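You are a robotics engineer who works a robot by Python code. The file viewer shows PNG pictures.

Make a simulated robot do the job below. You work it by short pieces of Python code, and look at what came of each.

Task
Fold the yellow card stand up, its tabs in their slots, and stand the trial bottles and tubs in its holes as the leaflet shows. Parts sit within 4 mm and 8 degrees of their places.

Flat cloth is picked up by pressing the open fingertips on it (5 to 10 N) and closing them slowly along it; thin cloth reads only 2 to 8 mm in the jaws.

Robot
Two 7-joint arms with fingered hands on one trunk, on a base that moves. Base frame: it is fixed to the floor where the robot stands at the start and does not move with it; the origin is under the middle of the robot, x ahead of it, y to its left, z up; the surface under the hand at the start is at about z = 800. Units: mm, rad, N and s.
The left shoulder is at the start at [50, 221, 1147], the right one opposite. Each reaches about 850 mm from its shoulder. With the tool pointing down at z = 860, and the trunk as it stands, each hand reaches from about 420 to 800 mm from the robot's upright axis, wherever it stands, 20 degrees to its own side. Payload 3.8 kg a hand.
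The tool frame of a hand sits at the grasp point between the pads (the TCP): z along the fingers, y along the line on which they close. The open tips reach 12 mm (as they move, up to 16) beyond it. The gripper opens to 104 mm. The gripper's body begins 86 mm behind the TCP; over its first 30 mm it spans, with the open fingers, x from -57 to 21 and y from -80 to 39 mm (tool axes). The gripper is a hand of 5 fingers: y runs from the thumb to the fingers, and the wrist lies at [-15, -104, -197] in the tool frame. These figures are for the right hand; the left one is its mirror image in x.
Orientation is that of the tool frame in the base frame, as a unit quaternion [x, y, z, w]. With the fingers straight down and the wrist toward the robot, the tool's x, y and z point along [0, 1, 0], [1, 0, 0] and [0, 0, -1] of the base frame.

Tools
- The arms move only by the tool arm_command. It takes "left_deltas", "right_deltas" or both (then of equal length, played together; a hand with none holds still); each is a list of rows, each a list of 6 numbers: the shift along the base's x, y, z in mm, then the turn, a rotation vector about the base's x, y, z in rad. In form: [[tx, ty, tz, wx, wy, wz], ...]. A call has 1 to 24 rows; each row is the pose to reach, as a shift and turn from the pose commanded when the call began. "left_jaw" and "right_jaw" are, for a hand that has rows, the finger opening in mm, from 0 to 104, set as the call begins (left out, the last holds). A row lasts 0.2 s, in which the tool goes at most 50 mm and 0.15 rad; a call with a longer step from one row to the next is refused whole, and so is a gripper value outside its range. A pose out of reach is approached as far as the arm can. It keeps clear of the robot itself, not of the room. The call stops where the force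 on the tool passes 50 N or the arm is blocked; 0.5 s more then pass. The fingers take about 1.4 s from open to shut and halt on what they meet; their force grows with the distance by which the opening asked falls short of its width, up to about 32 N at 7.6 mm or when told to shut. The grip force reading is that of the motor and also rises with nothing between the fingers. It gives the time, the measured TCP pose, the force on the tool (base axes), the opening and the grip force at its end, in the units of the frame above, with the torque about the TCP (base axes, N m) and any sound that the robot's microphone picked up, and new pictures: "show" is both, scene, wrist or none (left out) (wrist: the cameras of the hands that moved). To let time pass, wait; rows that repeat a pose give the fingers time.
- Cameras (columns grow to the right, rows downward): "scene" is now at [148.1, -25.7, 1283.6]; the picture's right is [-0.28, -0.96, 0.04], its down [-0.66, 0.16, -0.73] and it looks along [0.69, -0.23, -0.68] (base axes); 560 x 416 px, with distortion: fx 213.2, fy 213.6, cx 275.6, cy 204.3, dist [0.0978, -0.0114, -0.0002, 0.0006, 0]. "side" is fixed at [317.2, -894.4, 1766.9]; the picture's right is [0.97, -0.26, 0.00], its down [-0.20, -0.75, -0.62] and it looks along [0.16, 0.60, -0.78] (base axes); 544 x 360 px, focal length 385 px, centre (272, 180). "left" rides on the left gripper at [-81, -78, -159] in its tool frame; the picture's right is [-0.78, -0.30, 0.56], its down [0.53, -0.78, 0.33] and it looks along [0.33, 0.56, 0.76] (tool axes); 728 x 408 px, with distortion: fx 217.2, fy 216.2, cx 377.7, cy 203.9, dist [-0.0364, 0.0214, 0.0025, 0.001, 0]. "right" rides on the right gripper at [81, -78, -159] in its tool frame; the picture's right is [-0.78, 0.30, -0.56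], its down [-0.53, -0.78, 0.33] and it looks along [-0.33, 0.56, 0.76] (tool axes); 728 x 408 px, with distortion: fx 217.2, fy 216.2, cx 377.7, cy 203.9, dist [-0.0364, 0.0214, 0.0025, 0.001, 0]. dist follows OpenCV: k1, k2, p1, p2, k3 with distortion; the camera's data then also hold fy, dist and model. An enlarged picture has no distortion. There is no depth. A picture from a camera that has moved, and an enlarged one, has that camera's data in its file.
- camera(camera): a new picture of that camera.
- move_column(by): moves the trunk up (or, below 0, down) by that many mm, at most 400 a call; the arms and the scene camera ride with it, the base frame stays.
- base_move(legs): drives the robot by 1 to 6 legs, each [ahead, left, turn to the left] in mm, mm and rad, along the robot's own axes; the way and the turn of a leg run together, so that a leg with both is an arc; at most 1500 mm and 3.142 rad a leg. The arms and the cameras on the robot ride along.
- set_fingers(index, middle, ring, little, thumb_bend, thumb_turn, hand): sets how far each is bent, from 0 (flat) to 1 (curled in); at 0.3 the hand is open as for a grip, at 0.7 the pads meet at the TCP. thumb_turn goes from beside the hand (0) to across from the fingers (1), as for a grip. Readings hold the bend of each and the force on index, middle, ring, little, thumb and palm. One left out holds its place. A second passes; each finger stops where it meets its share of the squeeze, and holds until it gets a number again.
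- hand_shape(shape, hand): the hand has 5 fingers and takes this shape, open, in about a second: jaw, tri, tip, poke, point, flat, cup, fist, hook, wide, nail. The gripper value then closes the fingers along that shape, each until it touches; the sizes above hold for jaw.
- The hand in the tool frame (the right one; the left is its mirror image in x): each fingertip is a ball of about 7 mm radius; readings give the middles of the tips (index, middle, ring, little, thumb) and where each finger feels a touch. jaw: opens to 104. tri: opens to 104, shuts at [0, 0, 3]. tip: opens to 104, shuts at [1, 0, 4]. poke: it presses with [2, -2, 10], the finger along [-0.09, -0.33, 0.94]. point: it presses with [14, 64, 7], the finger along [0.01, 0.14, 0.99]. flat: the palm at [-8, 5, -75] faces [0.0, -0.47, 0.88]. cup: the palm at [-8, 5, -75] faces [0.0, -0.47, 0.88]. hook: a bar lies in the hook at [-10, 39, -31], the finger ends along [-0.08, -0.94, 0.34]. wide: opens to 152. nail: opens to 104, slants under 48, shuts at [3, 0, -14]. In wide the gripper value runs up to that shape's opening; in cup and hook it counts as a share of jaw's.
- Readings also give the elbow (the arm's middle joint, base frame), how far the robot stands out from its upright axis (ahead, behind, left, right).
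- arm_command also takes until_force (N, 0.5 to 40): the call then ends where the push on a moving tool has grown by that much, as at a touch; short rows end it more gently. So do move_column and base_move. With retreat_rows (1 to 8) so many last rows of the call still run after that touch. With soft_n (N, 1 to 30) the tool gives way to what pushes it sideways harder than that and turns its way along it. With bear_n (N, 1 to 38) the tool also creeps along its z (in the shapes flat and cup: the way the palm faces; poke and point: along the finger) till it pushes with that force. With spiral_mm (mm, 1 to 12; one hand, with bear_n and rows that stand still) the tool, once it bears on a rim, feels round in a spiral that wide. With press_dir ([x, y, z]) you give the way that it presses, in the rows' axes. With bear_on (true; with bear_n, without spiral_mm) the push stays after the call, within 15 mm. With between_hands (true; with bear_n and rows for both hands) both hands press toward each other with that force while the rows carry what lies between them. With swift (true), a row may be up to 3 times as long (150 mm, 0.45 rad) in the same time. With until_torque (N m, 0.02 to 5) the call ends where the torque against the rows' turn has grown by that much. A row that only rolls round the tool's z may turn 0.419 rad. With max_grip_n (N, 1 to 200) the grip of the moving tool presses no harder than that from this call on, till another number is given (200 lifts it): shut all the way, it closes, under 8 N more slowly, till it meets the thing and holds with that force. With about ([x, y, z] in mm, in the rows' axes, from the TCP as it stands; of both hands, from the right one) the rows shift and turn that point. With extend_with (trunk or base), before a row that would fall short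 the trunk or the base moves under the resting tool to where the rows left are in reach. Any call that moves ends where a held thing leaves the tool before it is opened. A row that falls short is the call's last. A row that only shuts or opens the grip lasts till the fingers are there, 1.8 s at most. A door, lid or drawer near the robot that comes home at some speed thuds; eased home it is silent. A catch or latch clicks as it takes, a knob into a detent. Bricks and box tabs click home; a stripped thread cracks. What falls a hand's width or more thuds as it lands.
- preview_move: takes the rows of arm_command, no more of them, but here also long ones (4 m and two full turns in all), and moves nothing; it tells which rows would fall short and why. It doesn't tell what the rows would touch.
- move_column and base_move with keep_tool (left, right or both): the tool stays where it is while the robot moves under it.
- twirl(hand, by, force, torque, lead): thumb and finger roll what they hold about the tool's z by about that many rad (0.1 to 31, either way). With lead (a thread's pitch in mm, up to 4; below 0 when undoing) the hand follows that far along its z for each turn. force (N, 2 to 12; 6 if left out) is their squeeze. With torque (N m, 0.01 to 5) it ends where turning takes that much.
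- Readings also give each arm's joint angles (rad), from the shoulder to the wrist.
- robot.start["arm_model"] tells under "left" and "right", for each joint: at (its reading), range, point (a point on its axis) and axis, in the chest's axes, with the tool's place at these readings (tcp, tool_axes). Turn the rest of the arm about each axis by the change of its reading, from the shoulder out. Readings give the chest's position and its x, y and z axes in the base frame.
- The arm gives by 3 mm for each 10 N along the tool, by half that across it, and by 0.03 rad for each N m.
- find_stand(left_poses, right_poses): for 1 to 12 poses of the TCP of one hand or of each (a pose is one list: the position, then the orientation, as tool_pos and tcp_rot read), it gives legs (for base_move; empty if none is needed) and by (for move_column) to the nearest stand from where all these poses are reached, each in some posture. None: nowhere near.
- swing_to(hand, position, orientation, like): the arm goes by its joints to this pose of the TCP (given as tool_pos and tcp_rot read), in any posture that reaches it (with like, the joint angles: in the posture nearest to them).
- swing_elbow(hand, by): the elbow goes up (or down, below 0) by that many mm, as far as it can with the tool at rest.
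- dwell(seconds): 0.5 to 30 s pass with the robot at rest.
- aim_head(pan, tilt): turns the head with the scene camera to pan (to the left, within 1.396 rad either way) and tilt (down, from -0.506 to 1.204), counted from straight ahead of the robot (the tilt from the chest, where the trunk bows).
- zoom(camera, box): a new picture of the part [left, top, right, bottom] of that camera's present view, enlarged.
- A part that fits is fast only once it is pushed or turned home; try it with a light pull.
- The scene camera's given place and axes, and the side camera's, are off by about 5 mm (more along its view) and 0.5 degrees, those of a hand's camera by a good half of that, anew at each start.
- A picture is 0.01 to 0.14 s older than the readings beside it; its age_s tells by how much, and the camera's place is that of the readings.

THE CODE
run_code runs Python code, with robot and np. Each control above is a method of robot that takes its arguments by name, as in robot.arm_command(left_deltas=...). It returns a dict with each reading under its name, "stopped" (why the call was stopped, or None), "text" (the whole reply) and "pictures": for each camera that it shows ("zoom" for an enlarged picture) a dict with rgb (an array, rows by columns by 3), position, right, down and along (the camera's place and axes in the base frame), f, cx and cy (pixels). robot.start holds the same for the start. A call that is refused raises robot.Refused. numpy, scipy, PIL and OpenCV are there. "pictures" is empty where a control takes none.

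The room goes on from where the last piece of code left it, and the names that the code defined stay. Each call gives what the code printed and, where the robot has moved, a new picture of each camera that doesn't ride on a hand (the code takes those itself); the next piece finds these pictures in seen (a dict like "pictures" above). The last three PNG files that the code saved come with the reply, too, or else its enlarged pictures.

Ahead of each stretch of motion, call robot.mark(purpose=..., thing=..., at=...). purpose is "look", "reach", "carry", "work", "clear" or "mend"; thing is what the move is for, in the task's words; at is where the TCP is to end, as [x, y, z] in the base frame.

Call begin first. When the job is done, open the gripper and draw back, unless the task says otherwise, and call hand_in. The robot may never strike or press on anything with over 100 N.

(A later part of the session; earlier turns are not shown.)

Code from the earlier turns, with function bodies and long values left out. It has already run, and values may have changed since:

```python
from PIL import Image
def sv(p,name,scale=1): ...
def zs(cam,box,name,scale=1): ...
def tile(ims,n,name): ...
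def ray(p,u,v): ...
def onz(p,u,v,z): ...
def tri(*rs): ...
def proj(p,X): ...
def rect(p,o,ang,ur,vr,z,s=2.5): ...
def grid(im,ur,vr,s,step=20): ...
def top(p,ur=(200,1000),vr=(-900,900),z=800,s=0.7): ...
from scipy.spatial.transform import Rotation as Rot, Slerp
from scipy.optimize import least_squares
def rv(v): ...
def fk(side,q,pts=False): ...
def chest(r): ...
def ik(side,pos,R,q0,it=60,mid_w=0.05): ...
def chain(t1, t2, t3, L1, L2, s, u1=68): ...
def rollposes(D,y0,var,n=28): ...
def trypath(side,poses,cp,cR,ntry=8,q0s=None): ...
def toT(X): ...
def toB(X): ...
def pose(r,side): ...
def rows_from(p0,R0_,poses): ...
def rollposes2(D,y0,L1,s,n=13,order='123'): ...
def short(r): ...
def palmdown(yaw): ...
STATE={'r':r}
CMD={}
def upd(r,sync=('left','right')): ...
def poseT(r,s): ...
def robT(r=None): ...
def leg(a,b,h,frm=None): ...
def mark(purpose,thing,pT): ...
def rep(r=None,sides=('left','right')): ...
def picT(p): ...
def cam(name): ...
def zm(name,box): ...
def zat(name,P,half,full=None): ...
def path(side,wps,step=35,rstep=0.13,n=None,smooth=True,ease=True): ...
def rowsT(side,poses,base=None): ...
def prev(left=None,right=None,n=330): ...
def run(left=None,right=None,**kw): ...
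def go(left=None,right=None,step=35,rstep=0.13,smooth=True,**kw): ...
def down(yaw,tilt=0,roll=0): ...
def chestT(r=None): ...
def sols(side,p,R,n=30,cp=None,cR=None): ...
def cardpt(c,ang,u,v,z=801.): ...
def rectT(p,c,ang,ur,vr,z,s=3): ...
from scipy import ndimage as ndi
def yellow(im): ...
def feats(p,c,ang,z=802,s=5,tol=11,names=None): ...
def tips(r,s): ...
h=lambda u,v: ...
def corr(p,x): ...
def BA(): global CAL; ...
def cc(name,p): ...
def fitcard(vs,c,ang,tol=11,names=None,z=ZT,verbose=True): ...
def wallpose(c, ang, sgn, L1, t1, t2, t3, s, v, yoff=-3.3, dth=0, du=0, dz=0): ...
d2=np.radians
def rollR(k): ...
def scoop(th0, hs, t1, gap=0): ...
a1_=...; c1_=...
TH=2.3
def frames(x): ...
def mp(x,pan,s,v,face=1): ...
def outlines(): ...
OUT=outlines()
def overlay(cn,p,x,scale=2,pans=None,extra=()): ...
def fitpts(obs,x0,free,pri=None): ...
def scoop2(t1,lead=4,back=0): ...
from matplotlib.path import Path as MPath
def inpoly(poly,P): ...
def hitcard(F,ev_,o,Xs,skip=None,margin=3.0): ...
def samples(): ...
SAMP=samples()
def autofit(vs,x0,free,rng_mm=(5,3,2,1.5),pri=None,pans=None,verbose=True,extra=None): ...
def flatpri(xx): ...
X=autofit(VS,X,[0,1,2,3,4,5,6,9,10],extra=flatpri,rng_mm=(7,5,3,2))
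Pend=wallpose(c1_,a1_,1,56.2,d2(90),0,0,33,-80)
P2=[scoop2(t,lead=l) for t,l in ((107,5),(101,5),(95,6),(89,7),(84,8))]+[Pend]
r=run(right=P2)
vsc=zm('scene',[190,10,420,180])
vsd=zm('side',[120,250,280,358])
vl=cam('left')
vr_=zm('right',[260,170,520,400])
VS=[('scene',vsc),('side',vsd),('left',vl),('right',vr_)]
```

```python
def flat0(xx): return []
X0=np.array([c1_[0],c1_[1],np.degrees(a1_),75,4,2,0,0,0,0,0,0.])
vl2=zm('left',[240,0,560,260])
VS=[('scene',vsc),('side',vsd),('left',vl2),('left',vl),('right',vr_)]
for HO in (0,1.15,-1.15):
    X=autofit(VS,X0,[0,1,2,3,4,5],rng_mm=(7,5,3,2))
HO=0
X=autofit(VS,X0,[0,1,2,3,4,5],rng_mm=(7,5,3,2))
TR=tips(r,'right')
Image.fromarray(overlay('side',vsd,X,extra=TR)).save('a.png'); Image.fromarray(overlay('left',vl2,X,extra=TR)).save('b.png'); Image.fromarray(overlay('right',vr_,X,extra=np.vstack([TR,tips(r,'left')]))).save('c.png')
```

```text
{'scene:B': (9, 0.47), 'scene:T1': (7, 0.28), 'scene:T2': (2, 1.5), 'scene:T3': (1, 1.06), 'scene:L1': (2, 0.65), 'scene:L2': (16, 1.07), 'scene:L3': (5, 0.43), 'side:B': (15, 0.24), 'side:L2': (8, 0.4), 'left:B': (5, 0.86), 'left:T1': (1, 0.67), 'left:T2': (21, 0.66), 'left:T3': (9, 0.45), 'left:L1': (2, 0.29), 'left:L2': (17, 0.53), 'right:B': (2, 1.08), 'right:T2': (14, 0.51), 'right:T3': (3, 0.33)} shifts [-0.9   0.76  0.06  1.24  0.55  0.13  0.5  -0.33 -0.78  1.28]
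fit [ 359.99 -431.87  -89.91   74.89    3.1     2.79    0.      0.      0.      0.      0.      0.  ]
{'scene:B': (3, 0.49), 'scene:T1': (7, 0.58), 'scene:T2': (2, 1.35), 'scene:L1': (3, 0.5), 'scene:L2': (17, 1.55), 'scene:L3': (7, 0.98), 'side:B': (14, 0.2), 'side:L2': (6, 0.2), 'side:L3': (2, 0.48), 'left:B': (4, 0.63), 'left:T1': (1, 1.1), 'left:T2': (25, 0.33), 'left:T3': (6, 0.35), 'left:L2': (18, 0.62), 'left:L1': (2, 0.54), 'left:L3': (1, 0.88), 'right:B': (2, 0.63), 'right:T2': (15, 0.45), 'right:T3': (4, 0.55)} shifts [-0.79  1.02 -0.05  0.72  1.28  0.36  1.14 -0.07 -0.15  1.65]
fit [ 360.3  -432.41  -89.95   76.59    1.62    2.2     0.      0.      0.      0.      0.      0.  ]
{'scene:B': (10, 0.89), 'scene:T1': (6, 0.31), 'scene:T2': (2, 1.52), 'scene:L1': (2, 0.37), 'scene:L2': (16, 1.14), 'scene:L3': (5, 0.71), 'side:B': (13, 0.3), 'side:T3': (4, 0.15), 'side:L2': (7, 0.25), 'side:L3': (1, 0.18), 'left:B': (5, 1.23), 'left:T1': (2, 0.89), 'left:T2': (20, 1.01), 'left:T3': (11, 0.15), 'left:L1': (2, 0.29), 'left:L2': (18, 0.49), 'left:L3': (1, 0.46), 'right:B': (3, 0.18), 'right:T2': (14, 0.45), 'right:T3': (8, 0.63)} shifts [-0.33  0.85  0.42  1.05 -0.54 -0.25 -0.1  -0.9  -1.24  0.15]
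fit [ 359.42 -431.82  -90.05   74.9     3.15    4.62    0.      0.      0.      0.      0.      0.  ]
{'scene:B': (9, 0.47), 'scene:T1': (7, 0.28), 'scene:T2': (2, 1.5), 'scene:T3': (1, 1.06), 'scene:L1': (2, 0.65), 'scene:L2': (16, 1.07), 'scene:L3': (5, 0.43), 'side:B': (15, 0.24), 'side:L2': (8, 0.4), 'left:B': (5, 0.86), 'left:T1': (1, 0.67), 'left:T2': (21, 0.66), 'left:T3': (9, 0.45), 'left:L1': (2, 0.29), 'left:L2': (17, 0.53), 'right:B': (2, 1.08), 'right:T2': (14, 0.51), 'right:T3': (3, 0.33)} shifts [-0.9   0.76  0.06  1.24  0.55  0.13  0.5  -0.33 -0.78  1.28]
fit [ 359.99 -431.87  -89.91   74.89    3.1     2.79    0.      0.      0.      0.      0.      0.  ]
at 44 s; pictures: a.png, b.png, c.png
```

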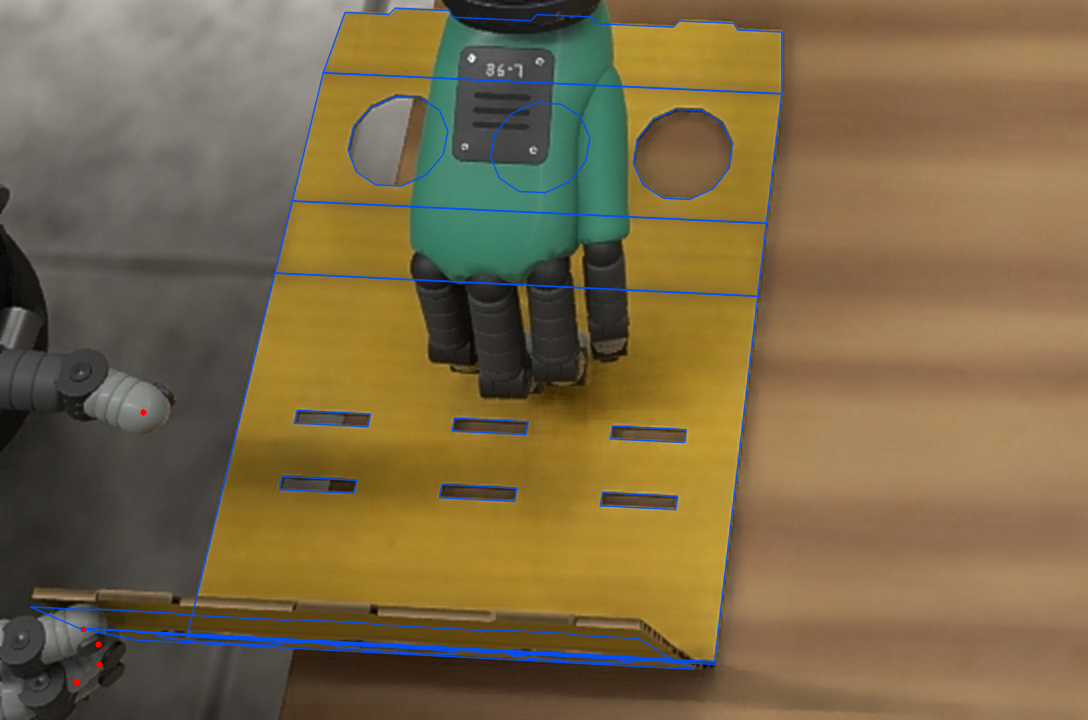

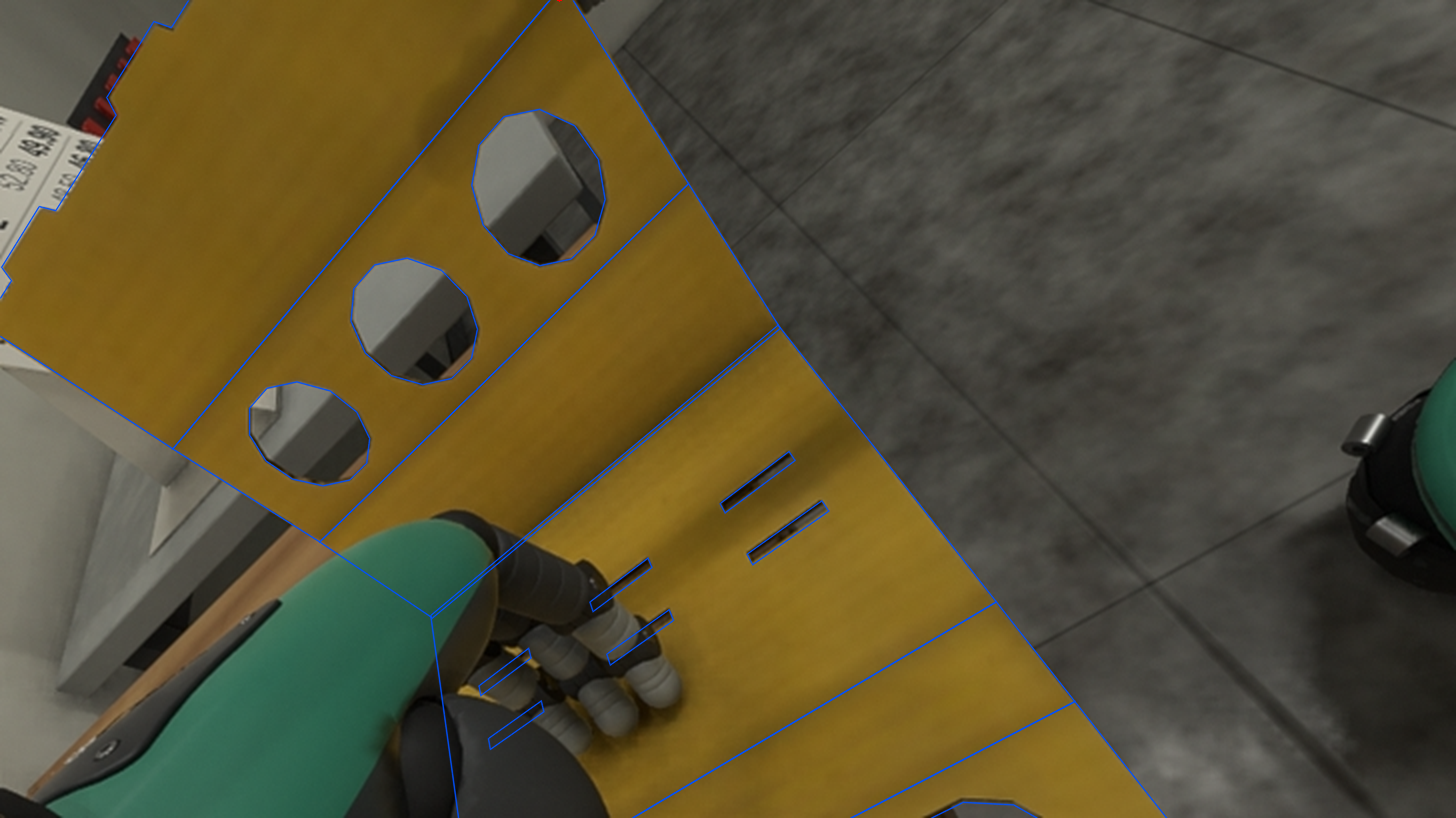

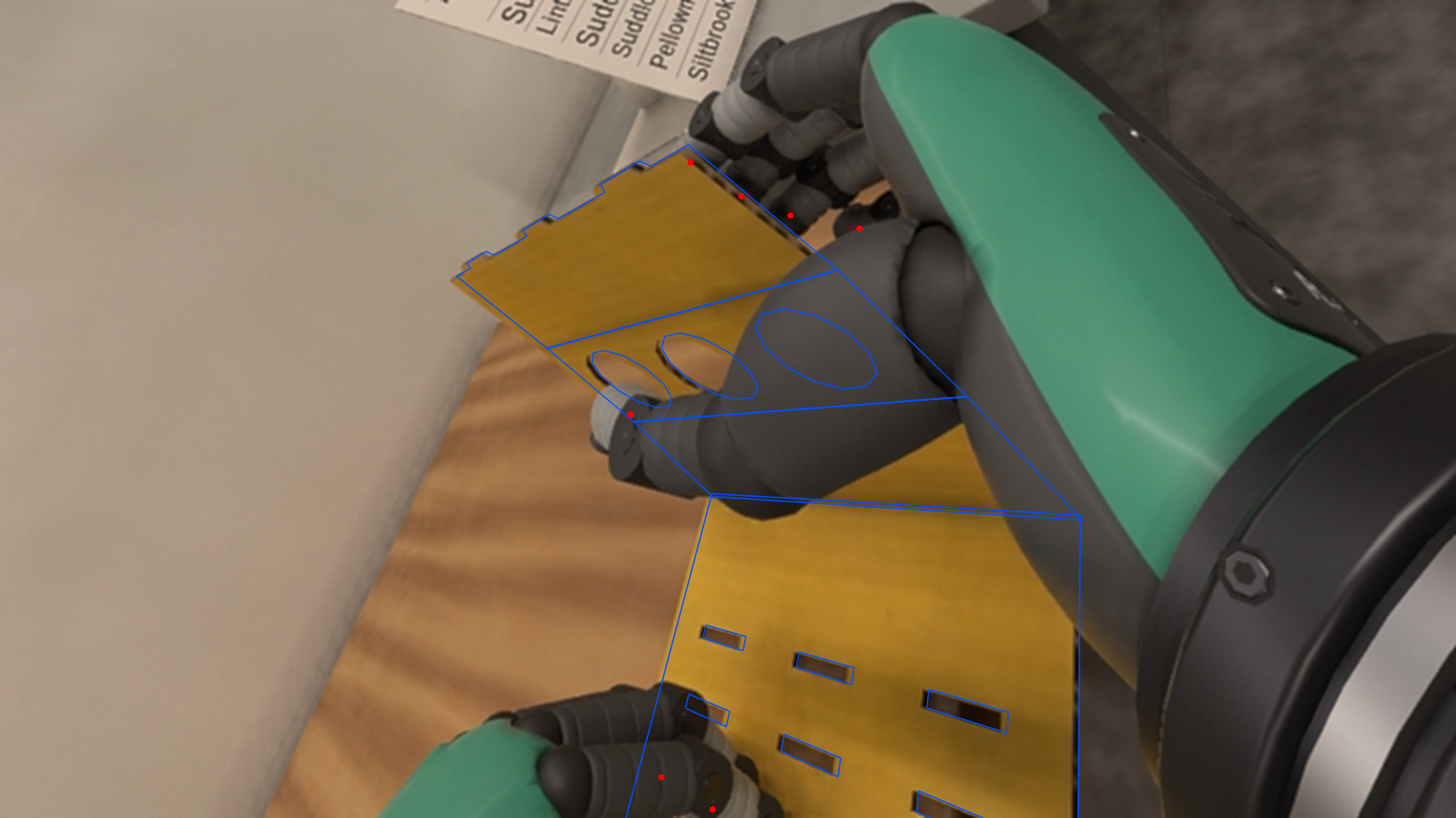

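```python
mark('work','inner wall of the tall tier',CMD['right'][0])
r=run(right=[CMD['right']],right_jaw=0,max_grip_n=200); rep(r); print(r['right_fingertips'], r.get('right_touch'))
vsc=zm('scene',[190,10,420,180]); vsd=zm('side',[120,250,280,358]); vl=cam('left');vr_=zm('right',[260,170,520,400]);vl2=zm('left',[240,0,560,260])
VS=[('scene',vsc),('side',vsd),('left',vl2),('left',vl),('right',vr_)]
X0=X.copy();X0[3:6]=[88,2,0]
X=autofit(VS,X0,[0,1,2,3,4,5],rng_mm=(7,5,3,2))
def inwall(X,r,side,pan):
    F,ev_=frames(X);o,d,n=F[pan];p,R=poseT(r,side); T_=np.vstack([p,tips(r,side)])-o
    print('s,v,n of TCP,index,middle,ring,little,thumb\n',np.c_[T_@d,T_@ev_,T_@n].round(1).tolist(),'tilt',np.degrees(np.arcsin(R[:,1]@d)),np.degrees(np.arcsin(R[:,1]@ev_)))
inwall(X,r,'right','T3')
TR=tips(r,'right')
Image.fromarray(overlay('side',vsd,X,extra=TR)).save('a.png'); Image.fromarray(overlay('right',vr_,X,extra=TR)).save('c.png')
```

```text
t 47.7 stopped None robT [-314.85 -334.47    0.  ] chest [-331.1, -243.9, 984.8] [ 0.89 -0.28 -0.37]
  left pT [ 363.89 -367.54  815.  ] z [ 0.   -0.01 -1.  ] y [-0.   -1.    0.01] F [ 3.09 -1.73 21.9 ] M [ 0.22  0.12 -0.01] w 36.0 g 0.0 ff [6.4, 0.0, 0.0, 0.0, 14.7, 0.0] 
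    q [1.803, 0.065, -0.979, 0.726, 1.578, -1.468, -0.99] elbow [  91.97 -115.43  946.  ]
  right pT [ 280.37 -504.98  948.2 ] z [ 1.   -0.    0.01] y [-0. -1. -0.] F [-0.38 -0.44 -0.8 ] M [-0.03 -0.05 -0.16] w 16.8 g 31.6 ff [12.9, 4.9, 1.6, 0.0, 18.6, 0.0] 
    q [0.84, 0.276, -0.679, 2.238, 2.155, 1.688, -0.761] elbow [ -51.13 -616.05  722.6 ]
[[6.6, 23.5, 2.8], [-11.0, 23.5, 2.1], [-27.9, 20.8, -0.4], [-43.5, 23.4, -12.0], [1.7, 11.1, -4.1]] [[5.7, 19.6, 3.1], [-10.9, 18.0, 1.8], [-26.8, 16.0, 0.4], None, [1.4, 16.0, -4.0]]
{'scene:B': (2, 0.83), 'scene:T1': (7, 0.24), 'scene:T2': (6, 0.59), 'scene:L1': (2, 0.74), 'scene:L2': (16, 0.87), 'scene:L3': (4, 0.69), 'side:B': (30, 0.28), 'side:T2': (2, 1.37), 'side:L2': (7, 0.22), 'side:L3': (3, 0.95), 'left:B': (4, 1.1), 'left:T1': (2, 1.2), 'left:T2': (19, 0.47), 'left:T3': (1, 0.26), 'left:L1': (2, 0.01), 'left:L2': (17, 0.45), 'left:L3': (1, 0.65), 'right:B': (2, 1.23), 'right:T1': (7, 0.56), 'right:T2': (16, 0.23)} shifts [-0.44  0.81 -0.07  0.32  0.5   0.26  0.51 -0.48 -0.82  1.27]
fit [ 360.4  -432.88  -89.89   80.17    1.79   20.37    0.      0.      0.      0.      0.      0.  ]
s,v,n of TCP,index,middle,ring,little,thumb
 [[37.2, -80.2, 5.7], [38.6, -77.5, -18.7], [21.4, -78.2, -14.9], [5.4, -80.5, -8.6], [-10.4, -92.1, -7.7], [36.4, -84.3, -5.5]] tilt -12.386244457451292 -0.3443223217276784
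at 48 s; pictures: scene, side, a.png, c.png
```

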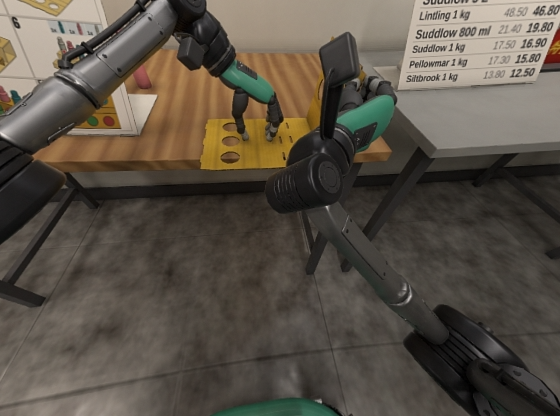

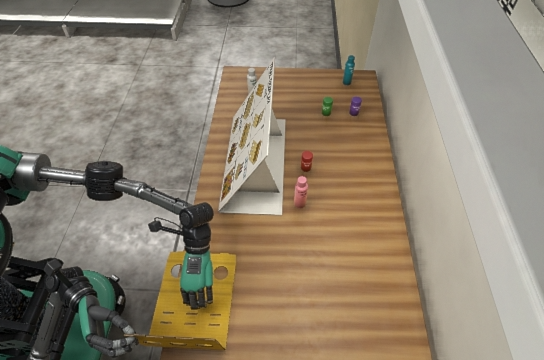

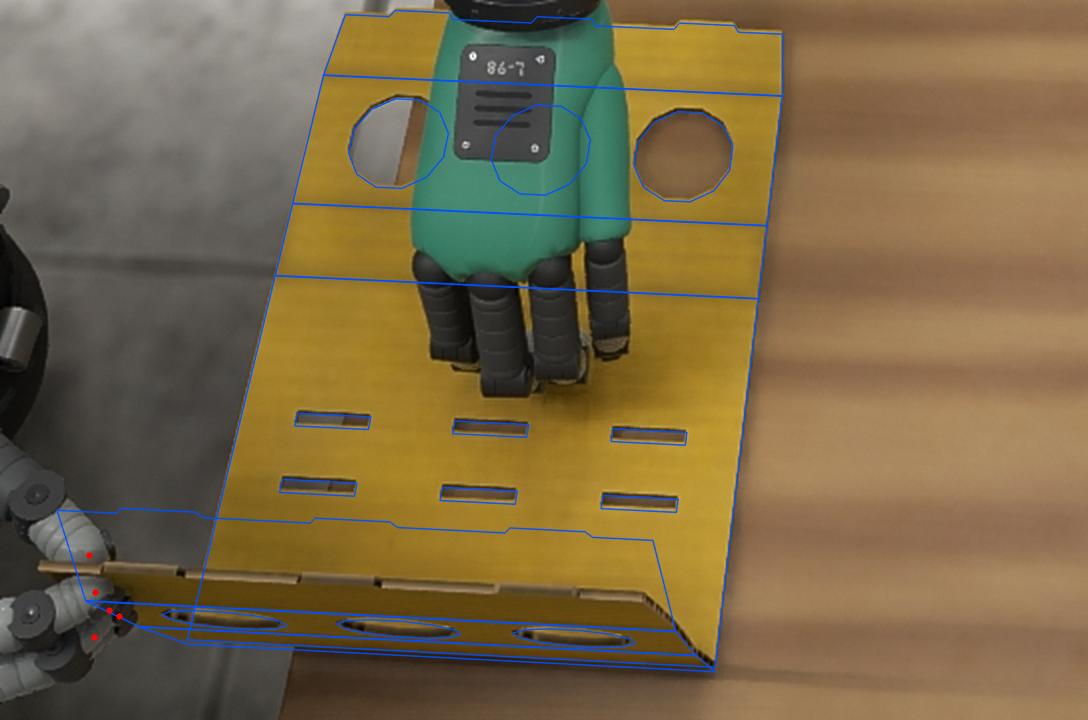

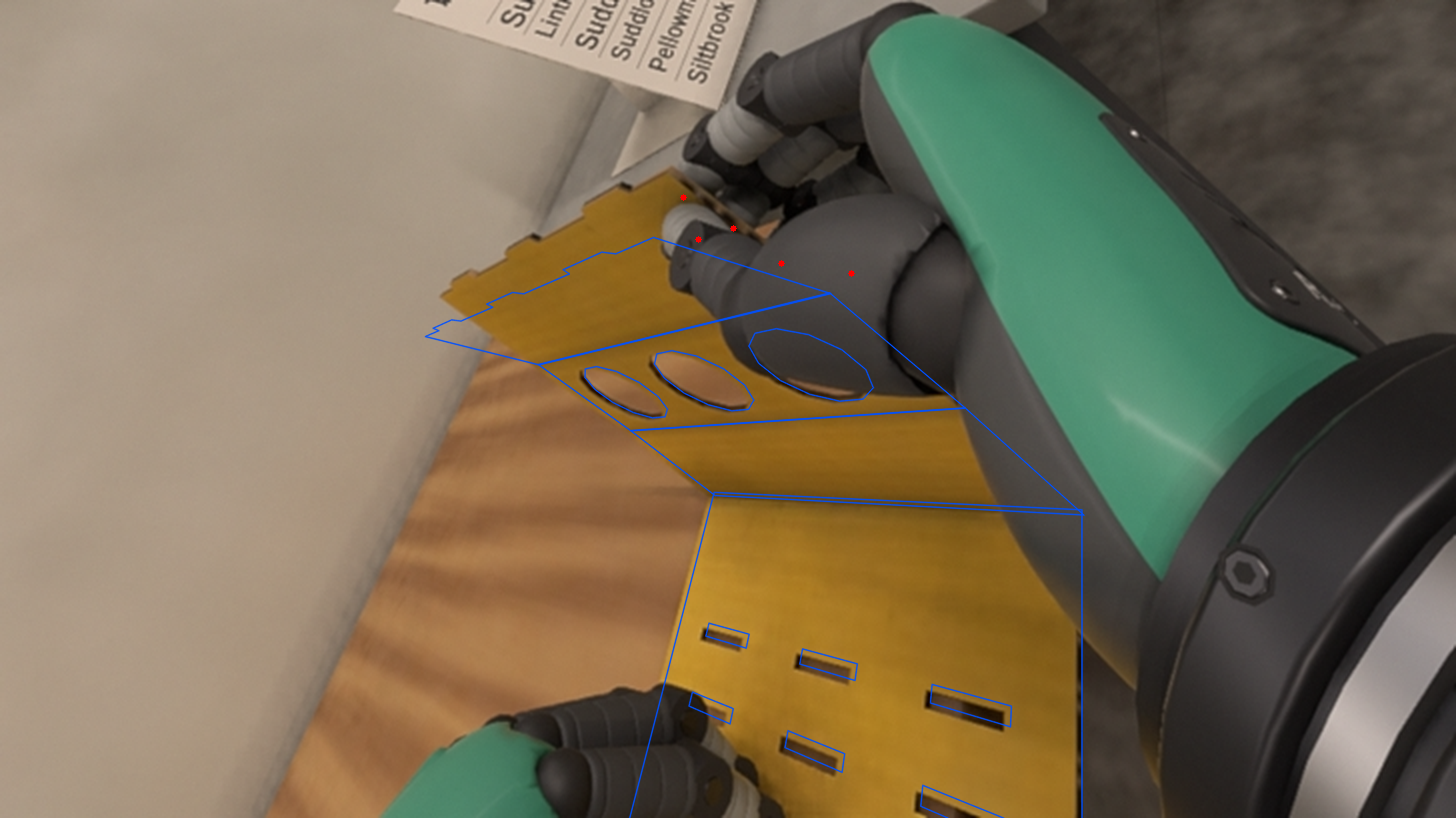

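```python
print(r['right_bend'])
mark('mend','inner wall of the tall tier',CMD['right'][0])
pc,Rc=CMD['right']
r=run(right=[(pc+[1,0,0],Rc),(pc+[2,0,0],Rc),(pc+[2,0,0],Rc)],right_jaw=8); rep(r,['right']); print(r['right_fingertips'], r['right_bend'], r.get('right_touch'))
```

```text
[0.58, 0.59, 0.6, 0.59, 0.75, 1.0]
t 48.9 stopped None robT [-314.85 -334.47    0.  ] chest [-331.6, -243.8, 985.1] [ 0.89 -0.28 -0.37]
  right pT [ 282.08 -505.05  948.2 ] z [ 1. -0.  0.] y [-0. -1.  0.] F [-4.18 -0.09  0.4 ] M [-0.03  0.   -0.2 ] w 16.4 g 32.6 ff [14.1, 6.3, 2.2, 0.0, 21.6, 0.0] 
    q [0.852, 0.286, -0.684, 2.234, 2.169, 1.698, -0.759] elbow [ -48.48 -620.97  723.6 ]
[[5.1, 24.4, 2.5], [-11.0, 23.0, 2.9], [-27.2, 21.3, -0.3], [-43.5, 23.4, -12.0], [2.4, 12.0, -2.9]] [0.58, 0.59, 0.6, 0.6, 0.73, 1.0] [[4.6, 20.7, 3.5], [-9.8, 18.4, 2.6], [-25.9, 16.0, -1.3], None, [0.1, 17.1, -3.5]]
at 49 s; pictures: scene, side
```

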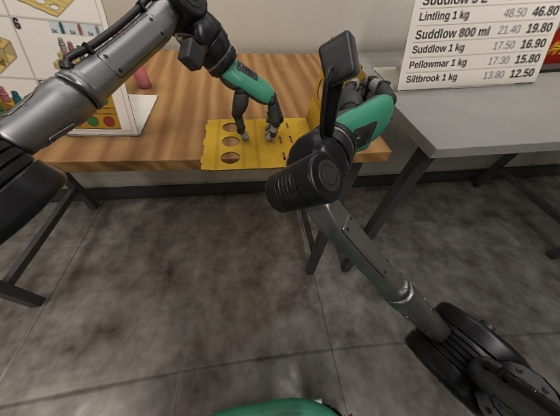

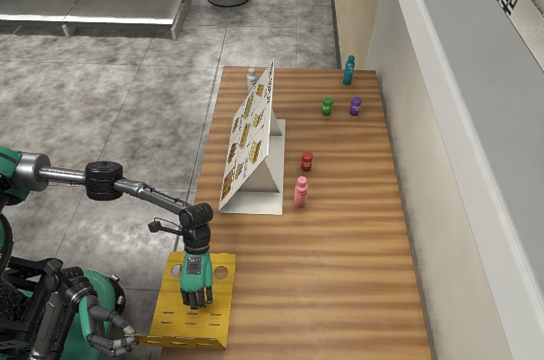

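```python
r=robot.set_fingers(hand='right',thumb_bend=0.62,index=0.69,middle=0.675,ring=0.66); STATE['r']=r
rep(r,['right']); print(r['right_fingertips'], r['right_bend'], r.get('right_touch'), r.get('left_still pressing with'))
```

```text
t 50.2 stopped None robT [-314.76 -334.43    0.  ] chest [-331.5, -243.6, 985.1] [ 0.89 -0.28 -0.37]
  right pT [ 280.31 -504.79  949.  ] z [ 1.  0. -0.] y [ 0. -1.  0.] F [-1.49 -0.59  1.  ] M [-0.05  0.   -0.02] w 7.0 g 3.5 ff [0.0, 3.5, 0.1, 0.1, 2.8, 0.0] 
    q [0.85, 0.286, -0.681, 2.236, 2.176, 1.693, -0.759] elbow [ -48.48 -620.97  723.6 ]
[[7.4, 15.2, 4.5], [-12.8, 7.9, 6.5], [-27.8, 9.9, 1.5], [-43.5, 23.4, -12.0], [-0.4, -6.5, 2.3]] [0.64, 0.67, 0.67, 0.6, 0.72, 1.0] [None, [-12.5, 2.7, 7.4], None, None, [-1.4, -0.3, 1.6]] 20
at 50 s; pictures: scene, side
```

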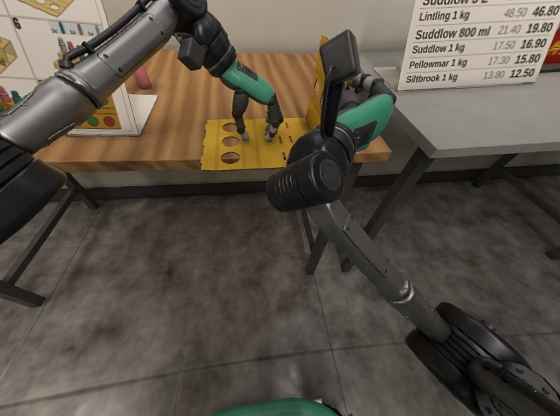

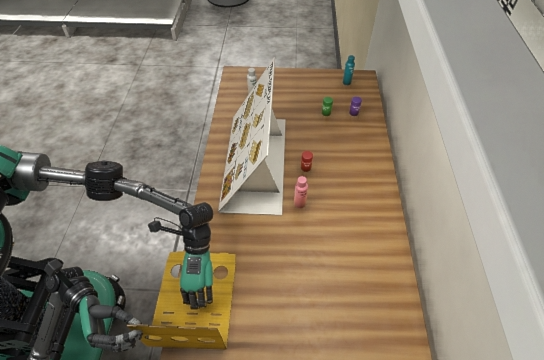

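```python
mark('work','inner wall of the tall tier',CMD['right'][0])
r=run(right=[CMD['right']],right_jaw=0); rep(r); print(r['right_fingertips'], r['right_bend'], r.get('right_touch'))
def snap(side='right'):
    global vsc,vsd,vl,vr_,vl2
    vsc=zm('scene',[190,20,420,190]); vsd=zm('side',[120,250,280,358]); vl=cam('left');vr_=zm('right',[260,170,520,400]);vl2=zm('left',[240,0,560,260])
    return [('scene',vsc),('side',vsd),('left',vl2),('left',vl),('right',vr_)]
VS=snap()
X0=X.copy();X0[3:6]=[86,2,2]
X=autofit(VS,X0,[0,1,2,3,4,5],rng_mm=(5,3,2),pri=[30,30,30,5,3,3]); inwall(X,r,'right','T3')
TR=tips(r,'right')
Image.fromarray(overlay('side',vsd,X,extra=TR)).save('a.png'); Image.fromarray(overlay('right',vr_,X,extra=TR)).save('c.png')
```

```text
t 51.0 stopped None robT [-314.76 -334.43    0.  ] chest [-331.2, -243.6, 985.1] [ 0.89 -0.28 -0.37]
  left pT [ 363.93 -366.37  814.7 ] z [ 0. -0. -1.] y [-0. -1.  0.] F [ 1.12  1.1  22.  ] M [ 0.16  0.13 -0.06] w 36.1 g 0.1 ff [8.5, 0.2, 0.0, 0.0, 11.7, 0.1] 
    q [1.803, 0.063, -0.983, 0.724, 1.574, -1.47, -0.988] elbow [  89.4 -121.1  943.4]
  right pT [ 280.81 -504.73  948.6 ] z [1. 0. 0.] y [ 0. -1.  0.] F [ 0.43 -1.33 -1.1 ] M [-0.03  0.   -0.02] w 0.1 g 22.3 ff [0.5, 1.4, 0.0, 0.0, 1.4, 0.0] 
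    q [0.85, 0.286, -0.681, 2.236, 2.178, 1.691, -0.757] elbow [ -50.27 -618.72  724.9 ]
[[5.9, 5.0, 3.2], [-11.1, 5.3, 5.1], [-26.5, 4.8, -0.2], [-42.9, 11.3, -12.3], [0.7, -11.2, 3.1]] [0.7, 0.7, 0.71, 0.68, 0.68, 1.0] [[5.4, -0.5, 3.7], [-10.4, -1.4, 5.4], None, None, [0.1, -3.7, 3.1]]
{'scene:B': (3, 0.14), 'scene:T1': (7, 0.37), 'scene:T2': (7, 0.75), 'scene:L1': (2, 0.55), 'scene:L2': (16, 0.71), 'scene:L3': (3, 0.46), 'side:B': (43, 0.22), 'side:T1': (11, 1.39), 'side:T2': (1, 0.37), 'side:T3': (8, 0.2), 'side:L2': (10, 0.24), 'side:L3': (1, 0.8), 'left:B': (3, 0.23), 'left:T1': (4, 0.5), 'left:T2': (32, 0.37), 'left:T3': (13, 0.92), 'left:L2': (15, 0.64), 'left:L1': (2, 0.21), 'right:B': (1, 0.32), 'right:T1': (7, 0.23), 'right:T2': (12, 0.65), 'right:T3': (6, 0.66)} shifts [-0.6   0.69  0.55 -0.27  0.25 -0.28  0.19 -0.76 -0.13  0.24]
fit [ 361.11 -432.87  -89.21   89.37   -1.98    5.77    0.      0.      0.      0.      0.      0.  ]
s,v,n of TCP,index,middle,ring,little,thumb
 [[34.1, -81.3, -1.5], [39.8, -78.1, -6.8], [22.8, -76.2, -6.2], [7.4, -81.5, -4.8], [-9.3, -93.7, -10.3], [35.4, -78.1, 9.7]] tilt -3.0833091899800564 -0.5926177268802327
at 51 s; pictures: scene, side, a.png, c.png
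```

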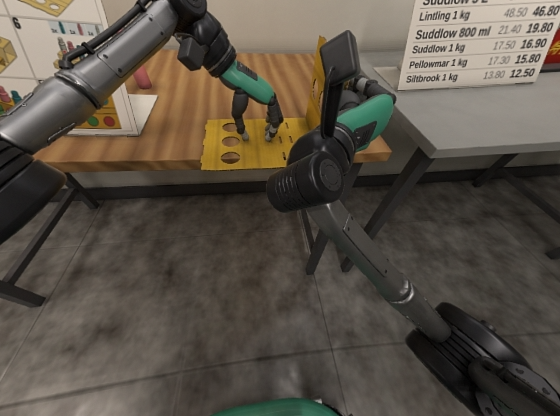

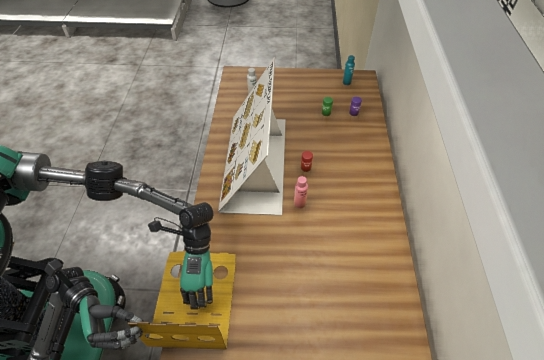

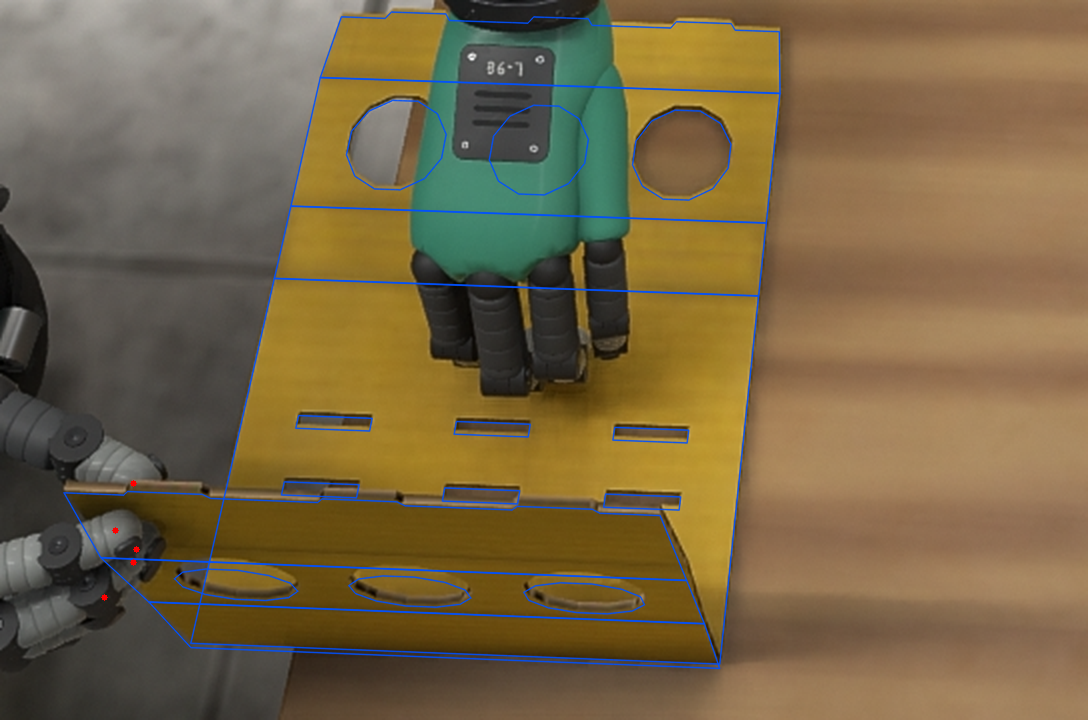

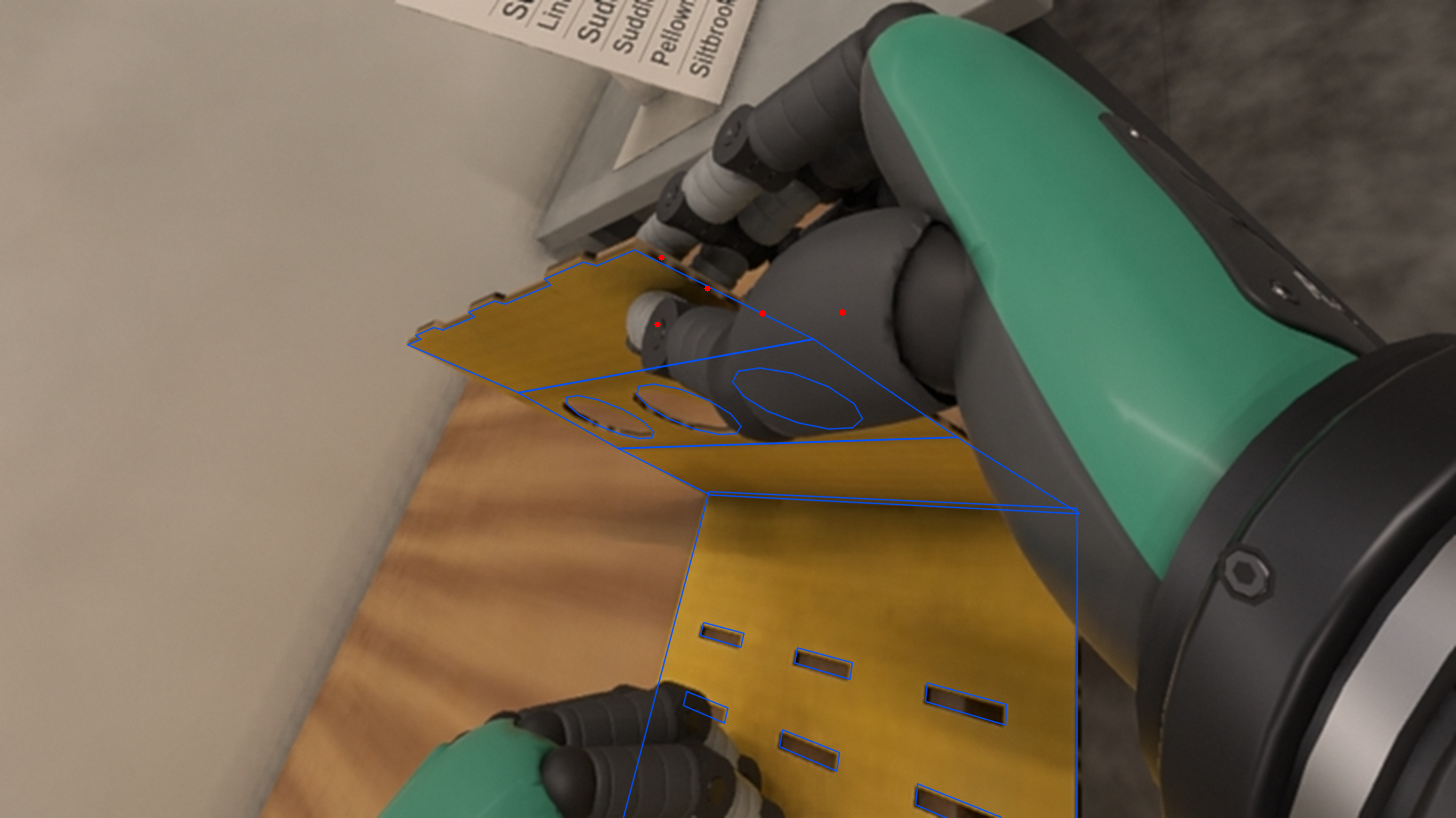

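```python
q=robot.camera(camera='right'); print(q['text'][:1500])
```

```text
taken
at 51 s; pictures: none, as the robot has not moved
```

```python
r=robot.dwell(seconds=0.5); STATE['r']=r; rep(r); print(r['right_fingertips'], r['right_bend'], r.get('right_touch'))
```

```text
t 51.5 stopped None robT [-314.76 -334.43    0.  ] chest [-331.1, -243.7, 985.0] [ 0.89 -0.28 -0.37]
  left pT [ 364.08 -366.53  814.9 ] z [ 0.   -0.01 -1.  ] y [-0.   -1.    0.01] F [ 0.2   1.96 21.  ] M [ 0.12  0.17 -0.05] w 34.6 g 0.2 ff [8.5, 0.5, 0.0, 0.1, 11.8, 0.0] 
    q [1.801, 0.066, -0.981, 0.726, 1.578, -1.468, -0.99] elbow [  89.4 -121.1  943.4]
  right pT [ 282.42 -505.47  947.9 ] z [ 1.  0. -0.] y [ 0. -1.  0.] F [ 1.54 -1.18  0.5 ] M [-0.13 -0.02 -0.07] w 0.1 g 31.5 ff [15.7, 10.3, 2.5, 1.6, 28.7, 0.1] 
    q [0.85, 0.288, -0.681, 2.234, 2.176, 1.691, -0.759] elbow [ -50.27 -618.72  724.9 ]
[[6.0, 4.5, 3.1], [-11.0, 3.4, 5.5], [-27.3, 2.9, -1.2], [-42.2, 3.0, -11.8], [0.0, -7.1, 2.1]] [0.71, 0.71, 0.71, 0.71, 0.69, 1.0] [[7.4, 1.2, 3.5], [-11.2, -1.2, 5.2], [-27.3, -1.4, -0.5], [-43.2, -2.0, -12.9], [1.0, -2.2, 1.7]]
at 52 s; pictures: scene, side
```

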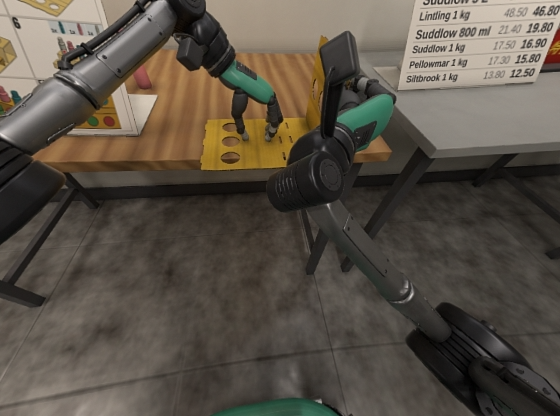

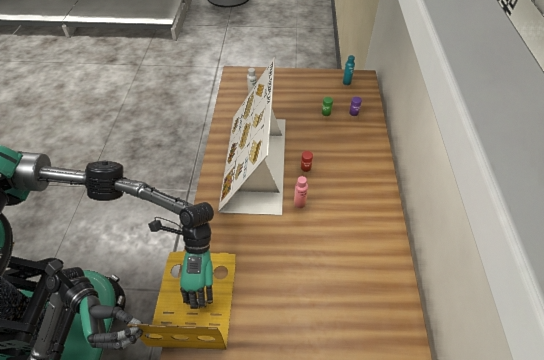

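```python
c1_=np.array([360.4,-432.7]); a1_=d2(-89.85)
def WP(t1,t2,t3,lead=0,du=0,dz=0,s=33.8,v=-79): return wallpose(c1_,a1_,1,56.2,d2(t1),d2(t2),d2(t3),s,v,yoff=-1,dth=d2(lead),du=du,dz=dz)
def keyp(keys,fn,rstep=6.5,step=14):
    keys=np.array(keys,float); out=[]
    for a,b in zip(keys[:-1],keys[1:]):
        pa,Ra=fn(*a);pb,Rb=fn(*b)
        n=int(np.ceil(max(np.degrees(Rot.from_matrix(Rb@Ra.T).magnitude())/rstep,np.linalg.norm(pb-pa)/step,1)))
        out+=[fn(*(a+(b-a)*k/n)) for k in range(1,n+1)]
    return out
print(CMD['right'][0],WP(88,2,0)[0])
K=[(88,2,0,0),(84,5,15,8),(78,8,55,12),(72,10,95,12),(72,50,92,12),(80,80,90,12),(90,90,90,12)]
print(prev(right=keyp(K,WP,rstep=12,step=40)))
P=keyp(K[:3],WP); print(len(P))
mark('work','inner wall of the tall tier',P[-1][0])
r=run(right=P); rep(r); print(r['right_fingertips'], r.get('right_touch'))
VS=snap()
X0=X.copy();X0[3:6]=[78,8,55]
X=autofit(VS,X0,[0,1,2,3,4,5],rng_mm=(7,5,3,2),pri=[30,30,30,10,10,10]); inwall(X,r,'right','T3')
TR=tips(r,'right')
Image.fromarray(overlay('side',vsd,X,extra=TR)).save('a.png'); Image.fromarray(overlay('scene',vsc,X,extra=TR)).save('b.png'); Image.fromarray(overlay('right',vr_,X,extra=TR)).save('c.png')
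```

```text
[ 282.72 -504.26  947.5 ] [ 281.59 -503.87  948.27]
right hand would fall short: row 19, 20 (row 19: the arm would meet the robot's body; short by 2.0 mm and 1.518 rad; another posture of the arm reaches the last pose; with extend_with the robot looks for a place from which the rows are in reach)
right fingertips at the last pose, as now bent (base frame): [[133.0, -507.0, 817.0]
11
t 54.3 stopped None robT [-314.85 -334.47    0.  ] chest [-331.5, -243.2, 985.2] [ 0.89 -0.28 -0.37]
  left pT [ 361.42 -368.03  814.1 ] z [ 0.   -0.01 -1.  ] y [-0.   -1.    0.01] F [ 0.31 -0.95 19.1 ] M [-0.14  0.13 -0.04] w 37.0 g 0.0 ff [11.4, 0.1, 0.0, 0.0, 7.1, 0.0] 
    q [1.799, 0.065, -0.979, 0.726, 1.578, -1.466, -0.99] elbow [  89.11 -116.99  943.8 ]
  right pT [ 280.89 -490.72  939.1 ] z [ 1.   -0.    0.01] y [-0.01 -0.45  0.89] F [1.37 0.97 7.3 ] M [ 0.11 -0.09 -0.06] w 0.1 g 32.2 ff [22.1, 8.1, 0.0, 0.1, 26.6, 0.1] 
    q [0.887, 0.761, -0.93, 2.215, 1.901, 1.36, -1.134] elbow [ -70.1  -740.82  776.7 ]
[[5.8, 8.8, 4.3], [-11.2, 1.5, 4.1], [-25.2, -0.7, -1.9], [-42.0, -0.3, -13.3], [3.8, -5.3, 1.2]] [[7.5, 6.0, 3.8], [-8.9, -4.0, 4.3], None, None, [0.4, 0.1, 2.3]]
{'scene:B': (4, 0.59), 'scene:T1': (7, 0.19), 'scene:T2': (17, 0.83), 'scene:L2': (17, 1.18), 'scene:L3': (2, 0.15), 'side:B': (24, 0.42), 'side:T2': (6, 0.48), 'side:T3': (2, 0.44), 'side:L2': (6, 0.32), 'side:L3': (2, 1.29), 'left:B': (8, 1.01), 'left:T1': (1, 0.83), 'left:T2': (35, 0.34), 'left:T3': (17, 0.59), 'left:L2': (19, 0.85), 'left:L1': (2, 0.29), 'left:L3': (1, 0.29), 'right:T1': (3, 1.25), 'right:T2': (16, 0.38), 'right:T3': (19, 0.35)} shifts [-1.21  1.    0.04 -0.2   0.27  0.22  0.07 -0.47 -1.63 -0.24]
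fit [ 361.   -433.54  -89.74   80.12   11.04   35.04    0.      0.      0.      0.      0.      0.  ]
s,v,n of TCP,index,middle,ring,little,thumb
 [[32.2, -80.4, 0.9], [41.3, -76.2, -4.4], [22.9, -76.3, -5.6], [9.3, -82.3, -9.8], [-5.6, -93.7, -17.6], [33.2, -79.1, 7.3]] tilt 26.78914161039259 -0.8894132606695103
at 54 s; pictures: scene, side, a.png, b.png, c.png
```

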